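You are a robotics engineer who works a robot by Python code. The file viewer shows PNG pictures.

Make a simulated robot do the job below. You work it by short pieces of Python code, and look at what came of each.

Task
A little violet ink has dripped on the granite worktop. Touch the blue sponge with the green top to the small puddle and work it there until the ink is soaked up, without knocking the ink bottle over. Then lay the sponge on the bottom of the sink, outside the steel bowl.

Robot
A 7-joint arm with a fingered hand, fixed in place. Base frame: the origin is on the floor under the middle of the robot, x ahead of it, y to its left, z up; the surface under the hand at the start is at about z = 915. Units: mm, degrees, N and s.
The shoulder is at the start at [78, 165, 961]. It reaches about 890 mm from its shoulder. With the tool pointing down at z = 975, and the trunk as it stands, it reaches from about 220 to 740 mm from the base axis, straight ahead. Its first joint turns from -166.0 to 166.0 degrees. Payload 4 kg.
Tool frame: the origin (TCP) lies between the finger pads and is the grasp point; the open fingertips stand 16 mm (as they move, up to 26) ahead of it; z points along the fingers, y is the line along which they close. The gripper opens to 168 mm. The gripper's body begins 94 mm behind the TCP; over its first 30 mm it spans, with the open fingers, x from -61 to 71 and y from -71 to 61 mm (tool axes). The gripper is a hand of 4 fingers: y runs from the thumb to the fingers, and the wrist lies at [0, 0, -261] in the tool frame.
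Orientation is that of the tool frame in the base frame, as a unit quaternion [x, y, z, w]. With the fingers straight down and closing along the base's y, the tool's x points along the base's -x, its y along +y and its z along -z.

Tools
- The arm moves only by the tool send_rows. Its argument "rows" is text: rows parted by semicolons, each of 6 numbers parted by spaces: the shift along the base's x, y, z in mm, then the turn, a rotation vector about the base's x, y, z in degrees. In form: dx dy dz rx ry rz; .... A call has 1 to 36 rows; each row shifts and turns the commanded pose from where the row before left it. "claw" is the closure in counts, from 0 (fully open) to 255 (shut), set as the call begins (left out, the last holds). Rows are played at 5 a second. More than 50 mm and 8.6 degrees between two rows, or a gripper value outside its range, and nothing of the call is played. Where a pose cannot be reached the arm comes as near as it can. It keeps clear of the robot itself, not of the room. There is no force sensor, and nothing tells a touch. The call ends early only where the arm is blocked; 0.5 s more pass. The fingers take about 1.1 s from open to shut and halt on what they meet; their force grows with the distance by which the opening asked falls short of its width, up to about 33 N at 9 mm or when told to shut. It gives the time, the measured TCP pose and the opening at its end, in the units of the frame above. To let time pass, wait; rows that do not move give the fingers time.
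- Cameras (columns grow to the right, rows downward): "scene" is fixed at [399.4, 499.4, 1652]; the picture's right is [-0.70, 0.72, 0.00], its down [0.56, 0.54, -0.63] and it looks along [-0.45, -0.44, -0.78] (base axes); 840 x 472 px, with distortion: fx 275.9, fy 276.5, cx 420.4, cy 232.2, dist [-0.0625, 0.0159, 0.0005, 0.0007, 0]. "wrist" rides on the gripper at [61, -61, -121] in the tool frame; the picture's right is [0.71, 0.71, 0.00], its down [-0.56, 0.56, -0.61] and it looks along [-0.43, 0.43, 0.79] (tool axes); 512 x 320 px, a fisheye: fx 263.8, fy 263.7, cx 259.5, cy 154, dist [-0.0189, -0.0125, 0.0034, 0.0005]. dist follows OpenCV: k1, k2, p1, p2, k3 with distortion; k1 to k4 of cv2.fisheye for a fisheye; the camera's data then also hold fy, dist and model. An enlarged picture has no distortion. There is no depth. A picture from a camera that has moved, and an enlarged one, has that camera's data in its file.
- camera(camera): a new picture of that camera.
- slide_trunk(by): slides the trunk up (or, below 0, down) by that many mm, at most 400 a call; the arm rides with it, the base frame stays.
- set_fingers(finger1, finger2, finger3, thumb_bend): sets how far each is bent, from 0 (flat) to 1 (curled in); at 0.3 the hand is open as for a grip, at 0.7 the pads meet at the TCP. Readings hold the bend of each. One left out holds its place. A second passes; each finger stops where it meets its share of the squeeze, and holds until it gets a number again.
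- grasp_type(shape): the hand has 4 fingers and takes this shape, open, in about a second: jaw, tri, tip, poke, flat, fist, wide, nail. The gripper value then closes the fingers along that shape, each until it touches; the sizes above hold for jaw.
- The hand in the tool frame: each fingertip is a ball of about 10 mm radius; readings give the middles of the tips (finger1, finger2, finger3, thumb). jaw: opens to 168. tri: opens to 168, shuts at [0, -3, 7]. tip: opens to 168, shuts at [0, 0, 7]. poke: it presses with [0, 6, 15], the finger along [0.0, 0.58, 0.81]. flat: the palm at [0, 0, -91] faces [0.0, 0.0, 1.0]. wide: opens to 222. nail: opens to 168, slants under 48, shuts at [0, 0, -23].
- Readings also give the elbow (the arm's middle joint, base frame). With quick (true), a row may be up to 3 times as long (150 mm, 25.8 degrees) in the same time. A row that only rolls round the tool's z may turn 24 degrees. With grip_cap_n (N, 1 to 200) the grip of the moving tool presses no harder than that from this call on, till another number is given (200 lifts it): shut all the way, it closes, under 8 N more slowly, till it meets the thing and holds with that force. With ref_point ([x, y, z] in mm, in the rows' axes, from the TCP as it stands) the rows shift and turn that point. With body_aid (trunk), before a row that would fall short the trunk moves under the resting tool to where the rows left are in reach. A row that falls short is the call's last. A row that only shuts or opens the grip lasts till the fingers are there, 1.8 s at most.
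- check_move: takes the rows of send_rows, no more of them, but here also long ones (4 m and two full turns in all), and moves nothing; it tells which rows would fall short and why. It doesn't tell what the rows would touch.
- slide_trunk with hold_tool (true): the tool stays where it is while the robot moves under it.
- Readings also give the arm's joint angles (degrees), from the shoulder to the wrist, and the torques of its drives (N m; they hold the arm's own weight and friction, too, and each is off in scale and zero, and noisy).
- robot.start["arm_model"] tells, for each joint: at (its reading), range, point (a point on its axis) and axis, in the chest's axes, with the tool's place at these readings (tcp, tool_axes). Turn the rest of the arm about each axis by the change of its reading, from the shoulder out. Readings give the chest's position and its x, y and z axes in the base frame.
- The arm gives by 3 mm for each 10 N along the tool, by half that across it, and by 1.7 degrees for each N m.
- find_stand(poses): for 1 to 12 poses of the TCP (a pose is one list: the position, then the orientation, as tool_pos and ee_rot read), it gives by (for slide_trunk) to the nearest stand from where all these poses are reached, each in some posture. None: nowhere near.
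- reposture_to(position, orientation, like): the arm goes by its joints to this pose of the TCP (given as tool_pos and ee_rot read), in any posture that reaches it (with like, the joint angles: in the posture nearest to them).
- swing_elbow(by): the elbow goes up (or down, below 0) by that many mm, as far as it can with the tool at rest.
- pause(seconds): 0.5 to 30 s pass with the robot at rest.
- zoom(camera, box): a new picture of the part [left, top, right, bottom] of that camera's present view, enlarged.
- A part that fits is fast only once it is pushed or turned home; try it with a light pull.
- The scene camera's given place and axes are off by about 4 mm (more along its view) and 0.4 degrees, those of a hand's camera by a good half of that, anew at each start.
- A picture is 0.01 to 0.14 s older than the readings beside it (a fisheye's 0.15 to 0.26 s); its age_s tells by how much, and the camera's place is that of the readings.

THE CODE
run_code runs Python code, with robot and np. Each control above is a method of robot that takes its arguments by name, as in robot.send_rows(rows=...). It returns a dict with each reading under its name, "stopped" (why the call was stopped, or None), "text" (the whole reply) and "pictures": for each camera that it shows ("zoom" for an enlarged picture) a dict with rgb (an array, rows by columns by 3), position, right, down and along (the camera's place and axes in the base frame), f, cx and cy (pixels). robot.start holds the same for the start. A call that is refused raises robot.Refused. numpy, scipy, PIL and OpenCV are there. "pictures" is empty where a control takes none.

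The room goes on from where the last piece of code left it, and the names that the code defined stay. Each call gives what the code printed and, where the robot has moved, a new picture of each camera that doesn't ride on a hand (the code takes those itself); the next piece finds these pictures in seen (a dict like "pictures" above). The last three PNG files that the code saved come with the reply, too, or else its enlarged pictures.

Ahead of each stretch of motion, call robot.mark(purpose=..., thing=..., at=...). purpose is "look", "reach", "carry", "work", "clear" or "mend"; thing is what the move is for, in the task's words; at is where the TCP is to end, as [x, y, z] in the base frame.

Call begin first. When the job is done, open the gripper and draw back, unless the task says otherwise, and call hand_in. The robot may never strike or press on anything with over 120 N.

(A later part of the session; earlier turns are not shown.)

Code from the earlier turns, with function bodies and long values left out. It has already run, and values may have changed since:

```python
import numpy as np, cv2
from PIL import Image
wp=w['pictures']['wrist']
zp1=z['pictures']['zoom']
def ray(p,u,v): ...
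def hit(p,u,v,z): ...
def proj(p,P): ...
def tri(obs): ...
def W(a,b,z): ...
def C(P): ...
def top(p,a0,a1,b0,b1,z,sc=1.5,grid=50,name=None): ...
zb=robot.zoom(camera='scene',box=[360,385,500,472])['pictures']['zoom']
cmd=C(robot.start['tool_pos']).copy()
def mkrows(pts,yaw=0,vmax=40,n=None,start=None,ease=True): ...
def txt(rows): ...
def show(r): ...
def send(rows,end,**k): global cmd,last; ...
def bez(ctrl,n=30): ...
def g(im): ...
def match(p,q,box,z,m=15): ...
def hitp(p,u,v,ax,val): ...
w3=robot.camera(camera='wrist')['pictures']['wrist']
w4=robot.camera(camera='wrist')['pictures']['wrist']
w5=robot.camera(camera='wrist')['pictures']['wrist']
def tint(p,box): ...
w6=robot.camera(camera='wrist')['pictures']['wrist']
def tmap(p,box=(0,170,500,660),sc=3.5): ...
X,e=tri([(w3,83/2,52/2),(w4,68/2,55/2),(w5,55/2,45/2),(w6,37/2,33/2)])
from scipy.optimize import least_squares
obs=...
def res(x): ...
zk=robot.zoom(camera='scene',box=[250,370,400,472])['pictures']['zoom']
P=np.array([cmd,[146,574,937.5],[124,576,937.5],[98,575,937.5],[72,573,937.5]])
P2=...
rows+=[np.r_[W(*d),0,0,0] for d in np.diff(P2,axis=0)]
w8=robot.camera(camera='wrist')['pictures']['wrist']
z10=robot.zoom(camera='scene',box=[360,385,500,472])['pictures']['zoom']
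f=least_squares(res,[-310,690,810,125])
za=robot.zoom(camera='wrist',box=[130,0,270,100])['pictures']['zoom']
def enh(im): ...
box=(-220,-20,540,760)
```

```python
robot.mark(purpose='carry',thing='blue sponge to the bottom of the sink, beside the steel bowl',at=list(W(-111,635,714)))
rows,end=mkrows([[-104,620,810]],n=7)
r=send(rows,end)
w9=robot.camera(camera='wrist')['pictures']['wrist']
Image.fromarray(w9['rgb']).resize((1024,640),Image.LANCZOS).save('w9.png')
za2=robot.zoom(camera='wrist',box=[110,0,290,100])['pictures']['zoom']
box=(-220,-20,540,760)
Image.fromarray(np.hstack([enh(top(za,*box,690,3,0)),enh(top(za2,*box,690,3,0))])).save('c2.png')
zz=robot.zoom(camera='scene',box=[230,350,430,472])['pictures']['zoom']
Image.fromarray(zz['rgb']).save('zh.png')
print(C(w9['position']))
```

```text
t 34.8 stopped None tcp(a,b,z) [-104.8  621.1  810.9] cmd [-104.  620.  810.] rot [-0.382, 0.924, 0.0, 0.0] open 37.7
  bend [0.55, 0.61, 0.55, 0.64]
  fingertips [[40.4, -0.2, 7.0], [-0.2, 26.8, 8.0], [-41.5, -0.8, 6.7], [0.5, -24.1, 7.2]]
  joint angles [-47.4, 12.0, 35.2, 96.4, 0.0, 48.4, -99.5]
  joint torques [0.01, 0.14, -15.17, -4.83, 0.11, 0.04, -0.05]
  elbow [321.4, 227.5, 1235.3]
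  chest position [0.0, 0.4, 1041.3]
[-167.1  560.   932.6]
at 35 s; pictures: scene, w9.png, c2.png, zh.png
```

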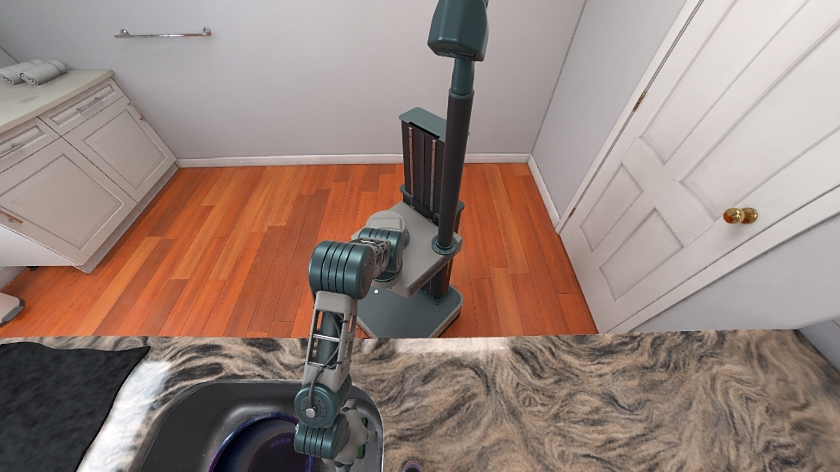

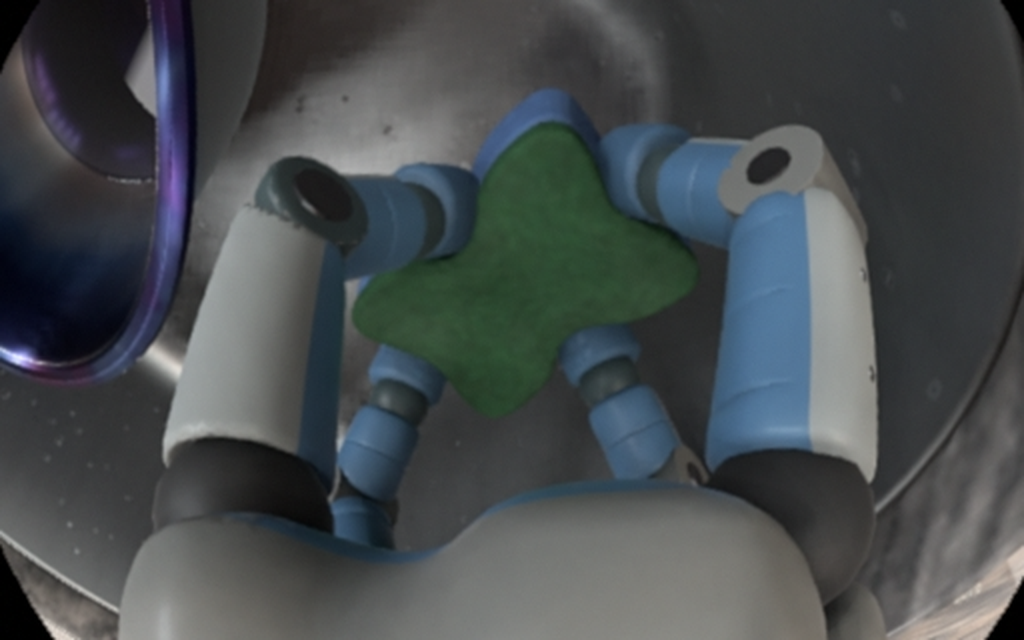

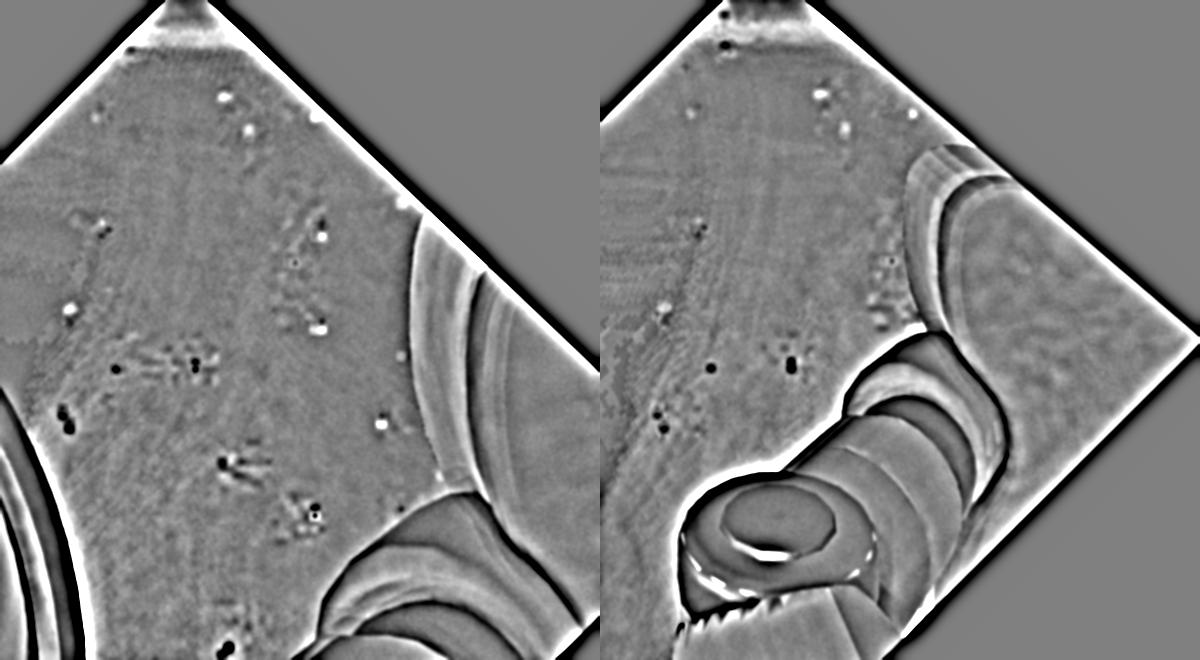

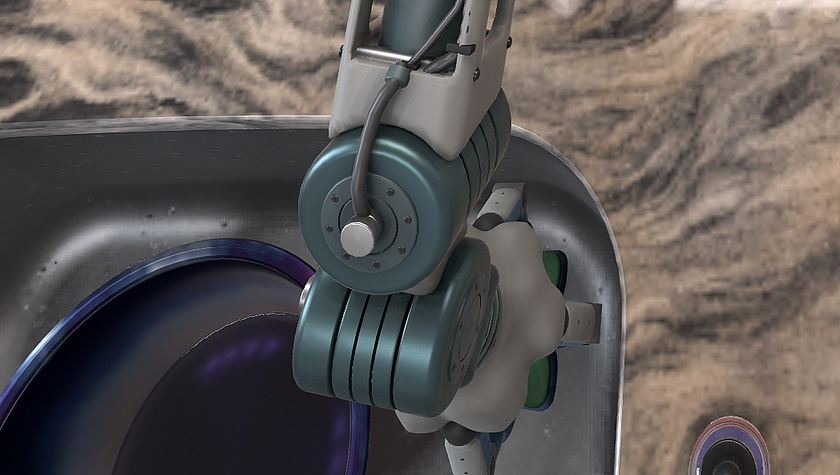

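```python
obs_all=obs
obs=[obs_all[-1],(w9,np.array([190,196,195,186,165,130,80,30])/2,np.array([5,80,170,255,325,368,386,378])/2),obs_all[2],obs_all[3]]
f=least_squares(res,[-310,690,810,125]);print('bowl',f.x,f.fun)
print(C(hit(w9,obs[1][1],obs[1][2],f.x[2])))
print(C(hit(w8,obs[0][1],obs[0][2],f.x[2])))
# floor points
def unrect(p,x,y,z=690): return proj(p,W(-220+x/3,540+y/3,z))[0]
for (x1,y1),(x2,y2) in [((69,428),(64,429)),((116,369),(111,368)),((196,365),(191,364)),((63,412),(57,415))]:
    X,e=tri([(za,*unrect(za,x1,y1)),(za2,*unrect(za2,x2,y2))]);print(C(X),np.array(e))
```

```text
bowl [-308.1  699.3  828.   125.6] [-1.9  0.4  0.   1.8  0.6  0.4  1.6 -1.7 -0.5  1.7  2.   1.7  0.7 -0.1
 -0.5 -1.3 -1.3 -0.3 -4.6  0.   1.6  1.  -1.3 -3.5  1.3  1.6  0.6]
[[-217.9  609.1  828. ]
 [-206.4  622.9  828. ]
 [-195.1  643.1  828. ]
 [-186.5  668.6  828. ]
 [-183.1  700.4  828. ]
 [-189.3  735.6  828. ]
 [-209.2  774.5  828. ]
 [-239.1  803.8  828. ]]
[[-417.9  756.2  828. ]
 [-394.4  791.1  828. ]
 [-353.4  816.4  828. ]
 [-301.2  826.5  828. ]
 [-257.6  814.9  828. ]
 [-220.7  789.9  828. ]
 [-196.6  760.4  828. ]
 [-184.4  702.7  828. ]
 [-189.4  660.3  828. ]
 [-203.   627.6  828. ]]
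[-197.5  681.4  693.4] [0.7 0.7]
[-182.2  663.2  689. ] [0.8 0.8]
[-155.4  662.9  685.8] [0.8 0.8]
[-199.2  674.8  697.6] [0.8 0.8]
at 35 s; pictures: none, as the robot has not moved
```

```python
rows,end=mkrows([[-106,627,775],[-109,633,740],[-109,634,718]],n=7)
r=send(rows,end)
w10=robot.camera(camera='wrist')['pictures']['wrist']
Image.fromarray(w10['rgb']).resize((1024,640),Image.LANCZOS).save('w10.png')
za3=robot.zoom(camera='wrist',box=[110,0,290,100])['pictures']['zoom']
Image.fromarray(np.hstack([enh(top(za2,*box,694,3,0)),enh(top(za3,*box,694,3,0))])).save('c2.png')
zz=robot.zoom(camera='scene',box=[280,380,420,472])['pictures']['zoom']
Image.fromarray(zz['rgb']).save('zh.png')
print(C(w10['position']))
```

```text
t 36.5 stopped None tcp(a,b,z) [-110.2  633.8  716.4] cmd [-109.  634.  718.] rot [-0.382, 0.924, 0.0, -0.001] open 37.7
  bend [0.55, 0.61, 0.55, 0.64]
  fingertips [[40.4, -0.2, 7.0], [-0.2, 26.8, 8.0], [-41.5, -0.8, 6.7], [0.5, -24.1, 7.2]]
  joint angles [-45.7, 10.1, 50.7, 90.9, 0.0, 38.5, -99.2]
  joint torques [0.0, 0.34, -16.22, -4.0, 0.09, -0.03, -0.05]
  elbow [358.3, 249.7, 1180.7]
  chest position [-0.1, 0.3, 1041.3]
[-172.1  573.9  837.3]
at 37 s; pictures: scene, w10.png, c2.png, zh.png
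```

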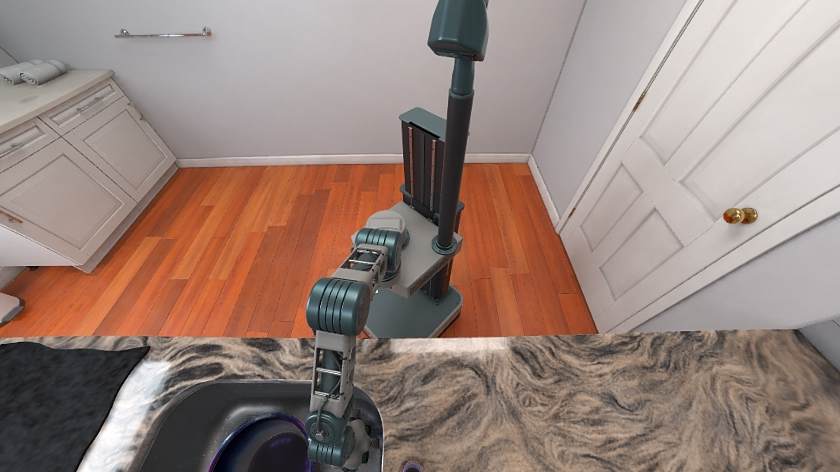

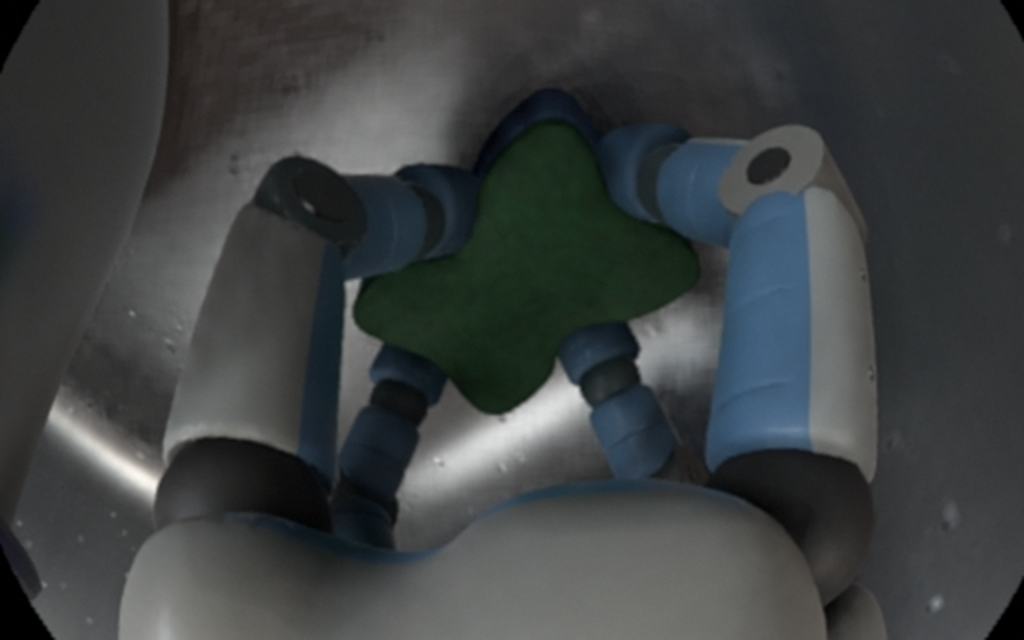

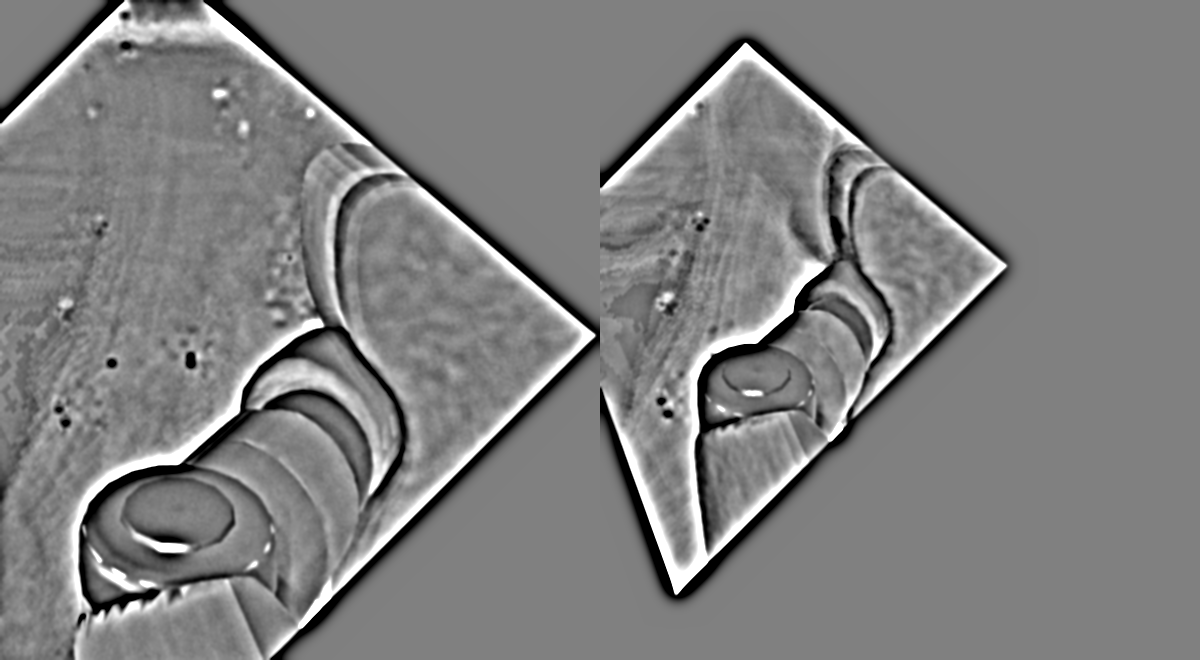

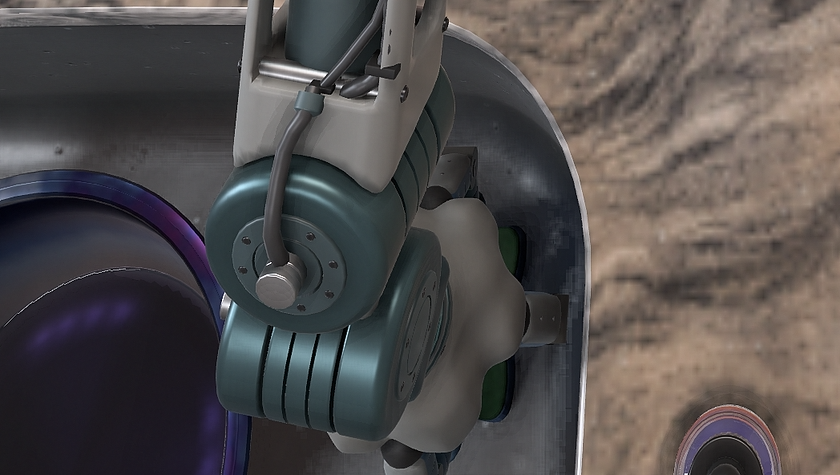

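```python
rows,end=mkrows([[-109,634,713.5]],n=2)
r=send(rows,end)
w11=robot.camera(camera='wrist')['pictures']['wrist']
robot.mark(purpose='clear',thing='let go of the blue sponge in the sink',at=list(W(-106,620,1040)))
r=robot.set_fingers(finger1=0.445,finger2=0.515,finger3=0.445,thumb_bend=0.522);show(r)
w12=robot.camera(camera='wrist')['pictures']['wrist']
def br(im): return (255*(im/255.)**.6).astype(np.uint8)
Image.fromarray(br(w11['rgb'])).resize((1024,640),Image.LANCZOS).save('w11.png')
Image.fromarray(br(w12['rgb'])).resize((1024,640),Image.LANCZOS).save('w12.png')
zz=robot.zoom(camera='scene',box=[280,380,420,472])['pictures']['zoom']
Image.fromarray(zz['rgb']).save('zh.png')
```

```text
t 37.2 stopped None tcp(a,b,z) [-109.   635.1  713.6] cmd [-109.   634.   713.5] rot [-0.382, 0.924, 0.0, 0.0] open 37.7
  bend [0.55, 0.61, 0.55, 0.64]
  fingertips [[40.4, -0.2, 7.0], [-0.2, 26.8, 8.0], [-41.5, -0.8, 6.7], [0.5, -24.1, 7.2]]
  joint angles [-45.7, 10.0, 51.1, 90.7, 0.0, 38.1, -99.2]
  joint torques [-0.04, -0.36, -14.96, -3.77, -0.01, -0.09, -0.02]
  elbow [359.4, 252.7, 1178.0]
  chest position [-0.5, -0.2, 1040.5]
t 38.5 stopped None tcp(a,b,z) [-109.1  635.3  713.4] cmd [-109.   634.   713.5] rot [-0.382, 0.924, 0.0, 0.0] open 51.5
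  bend [0.48, 0.55, 0.48, 0.58]
  fingertips [[54.6, 0.4, 8.6], [0.7, 39.5, 8.4], [-54.6, 0.0, 8.0], [-0.2, -36.7, 7.6]]
  joint angles [-45.7, 10.0, 51.1, 90.8, -0.1, 38.1, -99.2]
  joint torques [-0.25, -0.14, -14.62, -3.67, 0.1, -0.04, -0.02]
  elbow [359.4, 252.7, 1178.0]
  chest position [-0.4, -0.1, 1040.4]
at 38 s; pictures: scene, w11.png, w12.png, zh.png
```

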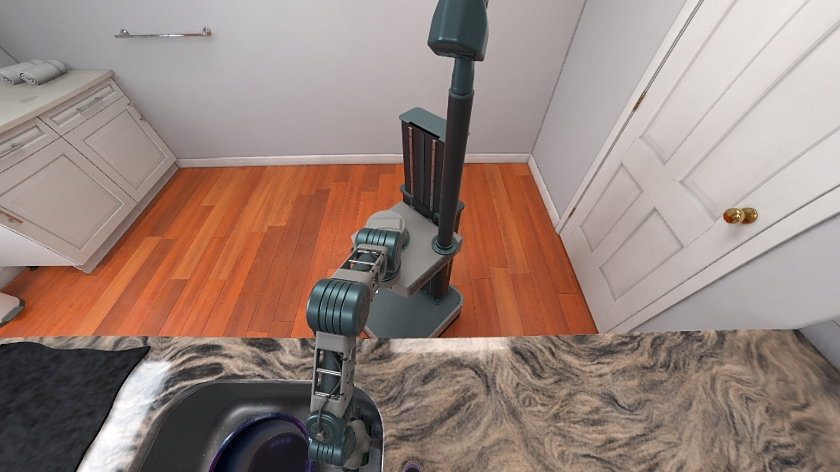

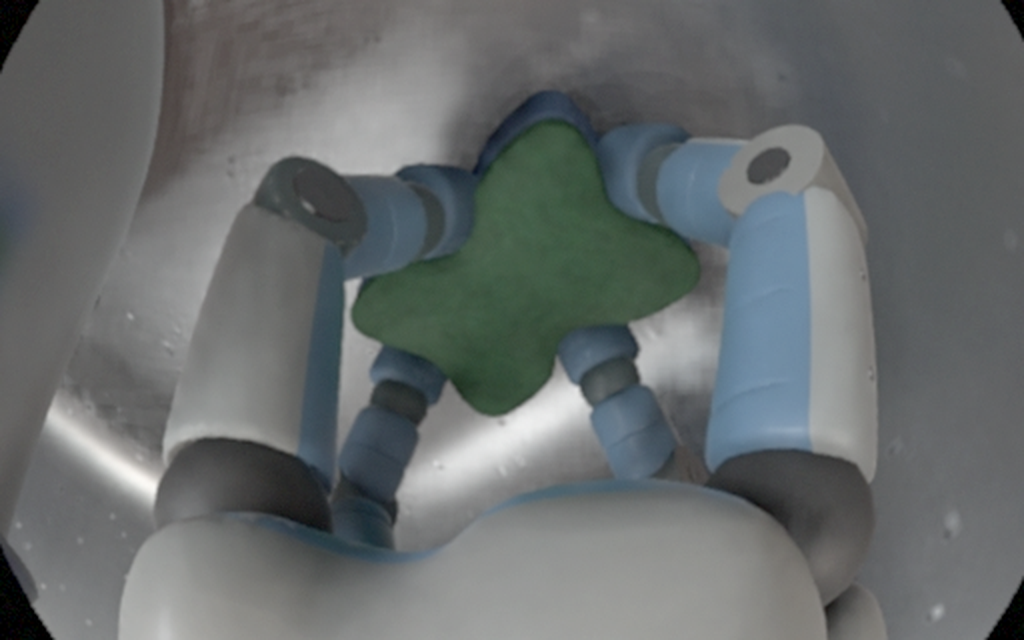

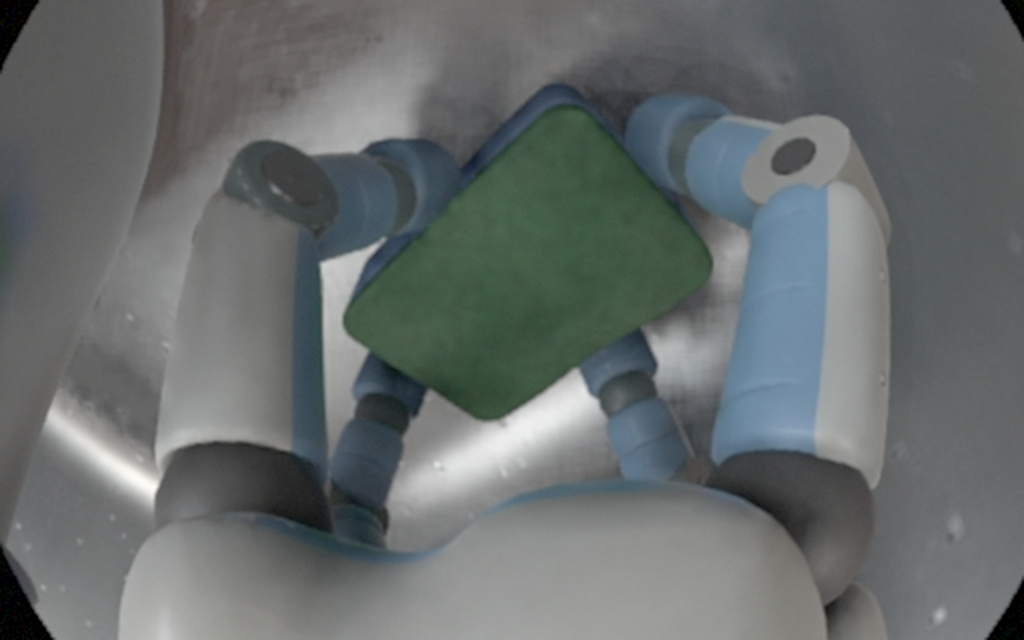

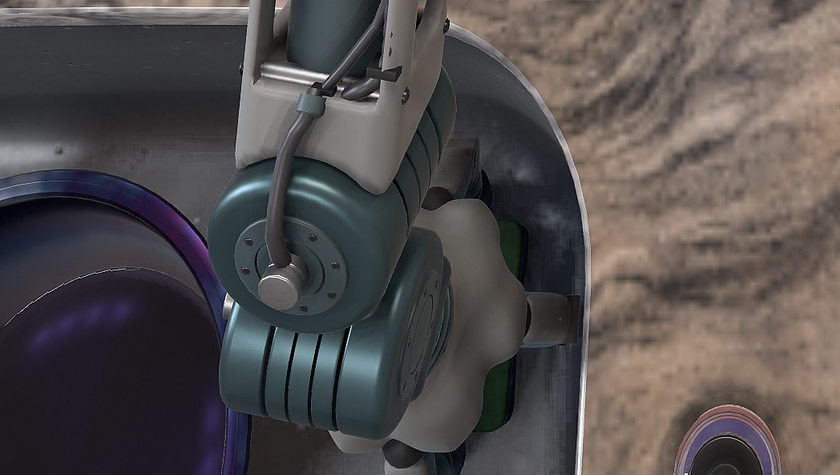

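```python
o=robot.camera(camera='wrist');print(o['text'],{k:v for k,v in o.items() if k not in('pictures','text')})
w13=o['pictures']['wrist']
Image.fromarray(br(w13['rgb'])).resize((1024,640),Image.LANCZOS).save('w13.png')
```

```text
taken {'stopped': None, 'taken': ''}
at 38 s; pictures: w13.png
```

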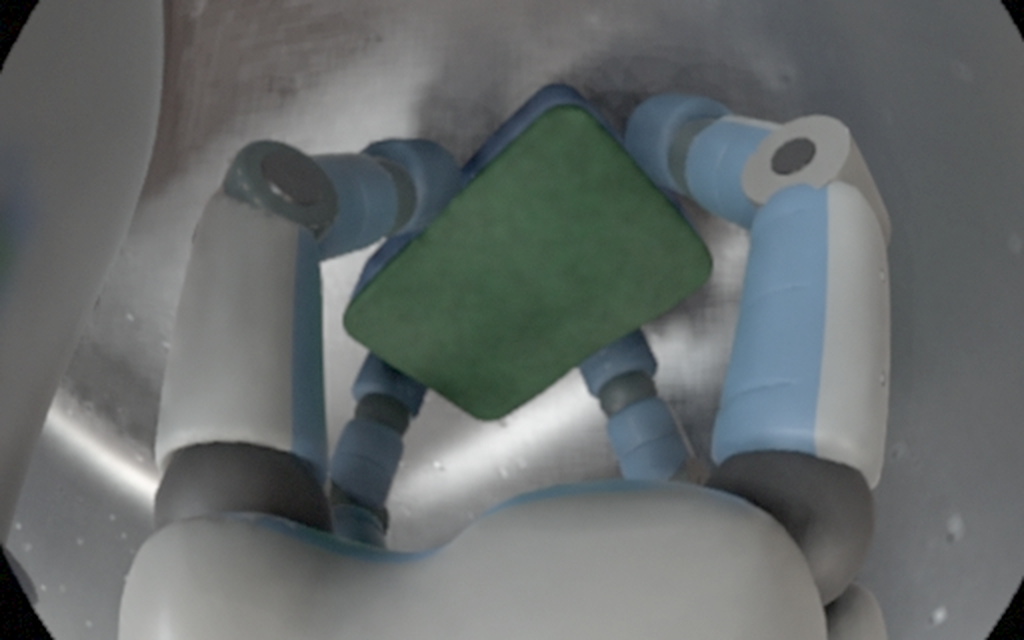

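```python
r=robot.set_fingers(finger1=0.42,finger2=0.50,finger3=0.42,thumb_bend=0.50);show(r)
w13=robot.camera(camera='wrist')['pictures']['wrist']
Image.fromarray(br(w13['rgb'])).resize((1024,640),Image.LANCZOS).save('w13.png')
```

```text
t 39.8 stopped None tcp(a,b,z) [-110.   635.3  712.7] cmd [-109.   634.   713.5] rot [-0.382, 0.924, 0.0, 0.0] open 64.6
  bend [0.44, 0.54, 0.44, 0.53]
  fingertips [[65.7, 0.1, 8.0], [-0.3, 44.6, 8.2], [-64.9, 0.0, 8.1], [-0.3, -45.8, 6.7]]
  joint angles [-45.7, 10.0, 51.3, 90.7, 0.0, 38.0, -99.2]
  joint torques [-0.19, -0.15, -16.46, -4.46, 0.09, 0.09, -0.02]
  elbow [362.2, 251.9, 1176.5]
  chest position [-0.3, 0.0, 1040.4]
at 40 s; pictures: scene, w13.png
```

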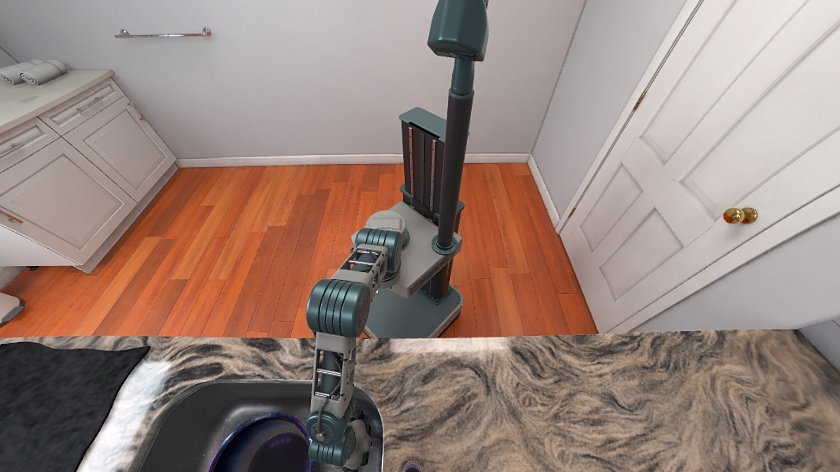

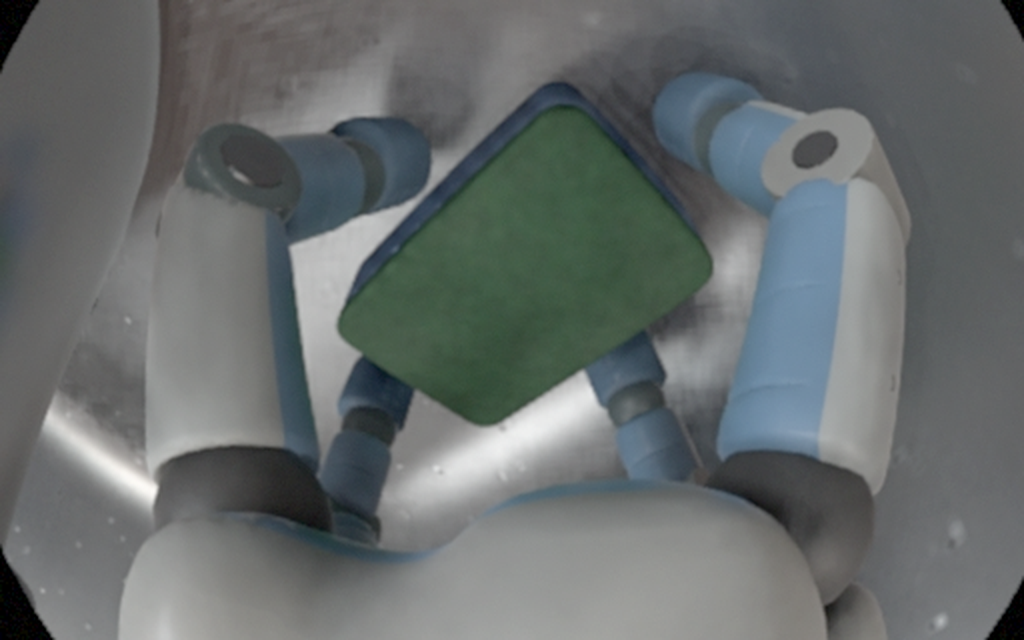

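```python
robot.mark(purpose='clear',thing='draw the hand back from the sponge and the sink',at=list(W(-70,520,1090)))
P=np.array([cmd,[-109,634,724],[-109,633,742],[-108,626,768],[-107,621,800],[-107,620,840],[-107,620,885],[-107,618,930],[-105,610,972]])
rows=[np.r_[W(*d),0,0,0] for d in np.diff(P,axis=0)]
r=send(rows,P[-1])
if r['stopped'] is None and r['tool_pos'][2]>960:
    rows,end=mkrows(bez([cmd,[-98,590,1050],[-70,520,1090]]),n=5)
    r=send(rows,end,claw=0,grip_cap_n=200)
w14=robot.camera(camera='wrist')['pictures']['wrist']
Image.fromarray(w14['rgb']).resize((1024,640),Image.LANCZOS).save('w14.png')
zz=robot.zoom(camera='scene',box=[200,340,520,472])['pictures']['zoom']
Image.fromarray(zz['rgb']).save('zh.png')
zk2=robot.zoom(camera='scene',box=[250,370,400,472])['pictures']['zoom']
Image.fromarray(np.vstack([zk['rgb'],zk2['rgb']])).save('c1.png')
```

```text
t 41.9 stopped None tcp(a,b,z) [-105.4  612.6  969.2] cmd [-105.  610.  972.] rot [-0.382, 0.924, 0.0, 0.002] open 70.2
  bend [0.42, 0.5, 0.42, 0.5]
  fingertips [[67.6, 0.5, 6.3], [0.8, 51.9, 7.0], [-67.7, -0.4, 6.8], [0.4, -51.6, 6.5]]
  joint angles [-45.9, 10.3, 20.0, 85.8, 0.0, 74.1, -99.2]
  joint torques [0.24, -0.42, -13.26, -6.09, -0.01, 0.15, 0.03]
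  elbow [277.0, 190.7, 1275.5]
  chest position [0.0, -0.7, 1040.4]
t 43.2 stopped None tcp(a,b,z) [ -69.1  519.1 1090.6] cmd [ -70.  520. 1090.] rot [-0.382, 0.924, 0.0, 0.002] open 167.0
  bend [0.3, 0.3, 0.3, 0.29]
  fingertips [[94.2, 0.1, 6.1], [0.1, 93.8, 6.7], [-94.0, -0.3, 5.5], [0.2, -92.9, 5.7]]
  joint angles [-49.6, 12.0, -1.5, 89.4, 0.1, 91.9, -97.3]
  joint torques [-0.01, -0.52, -7.82, -6.24, 0.16, 0.11, -0.04]
  elbow [192.3, 145.9, 1305.4]
  chest position [-1.5, 0.2, 1041.0]
at 43 s; pictures: scene, w14.png, zh.png, c1.png
```

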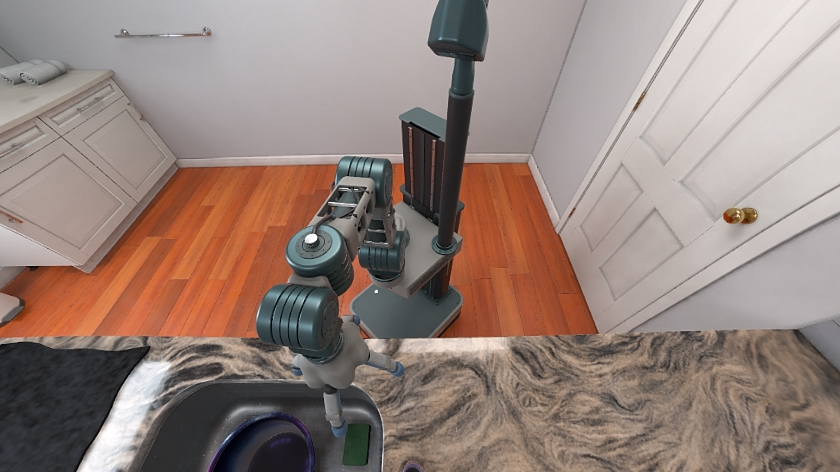

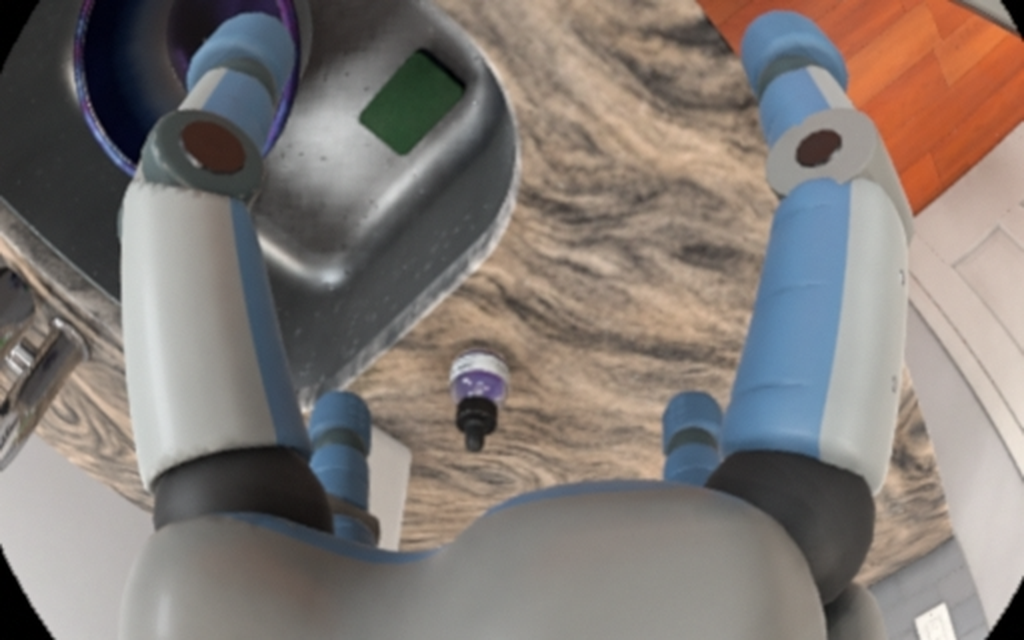

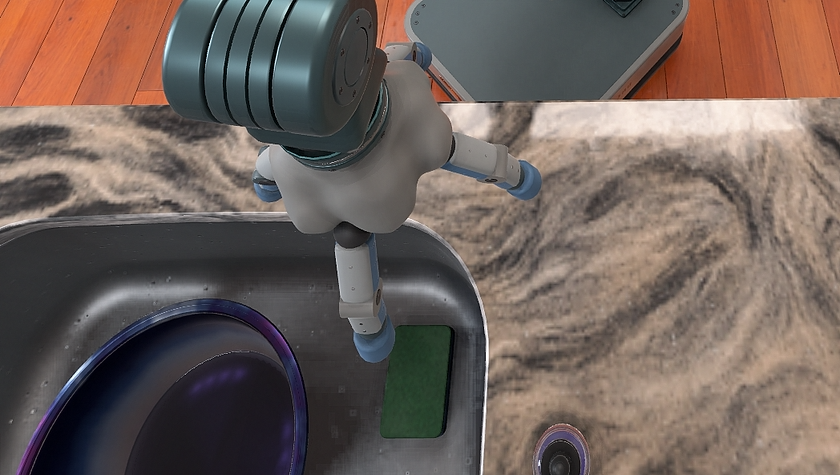

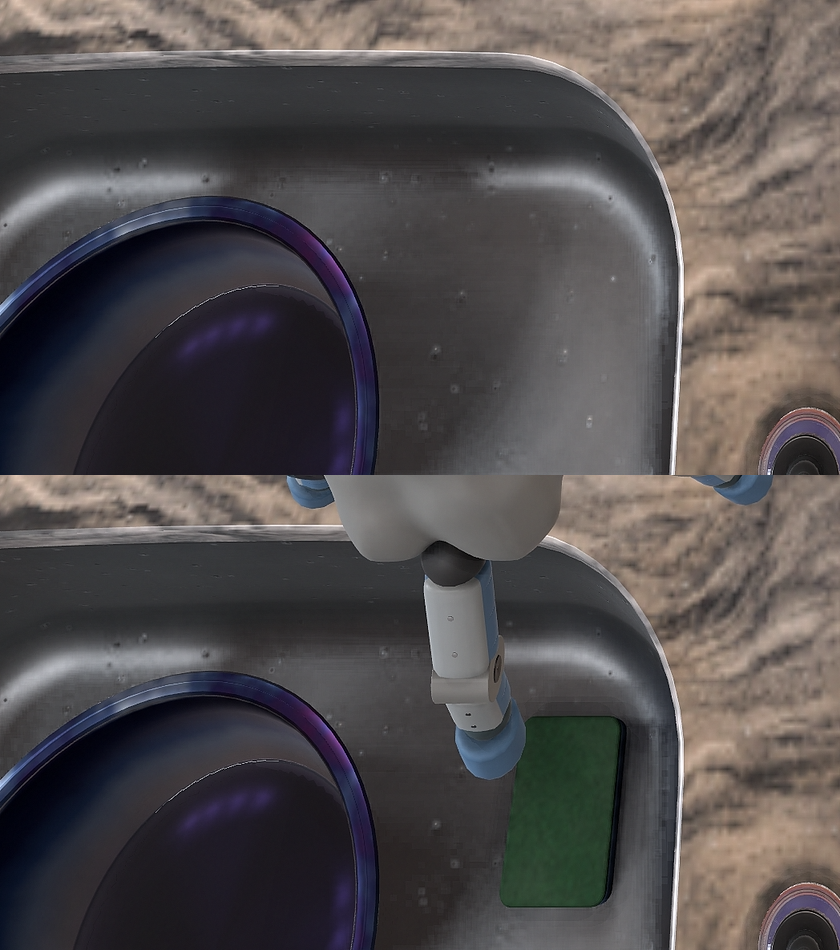

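Request:
hand_in()

```text
Handed in.
```

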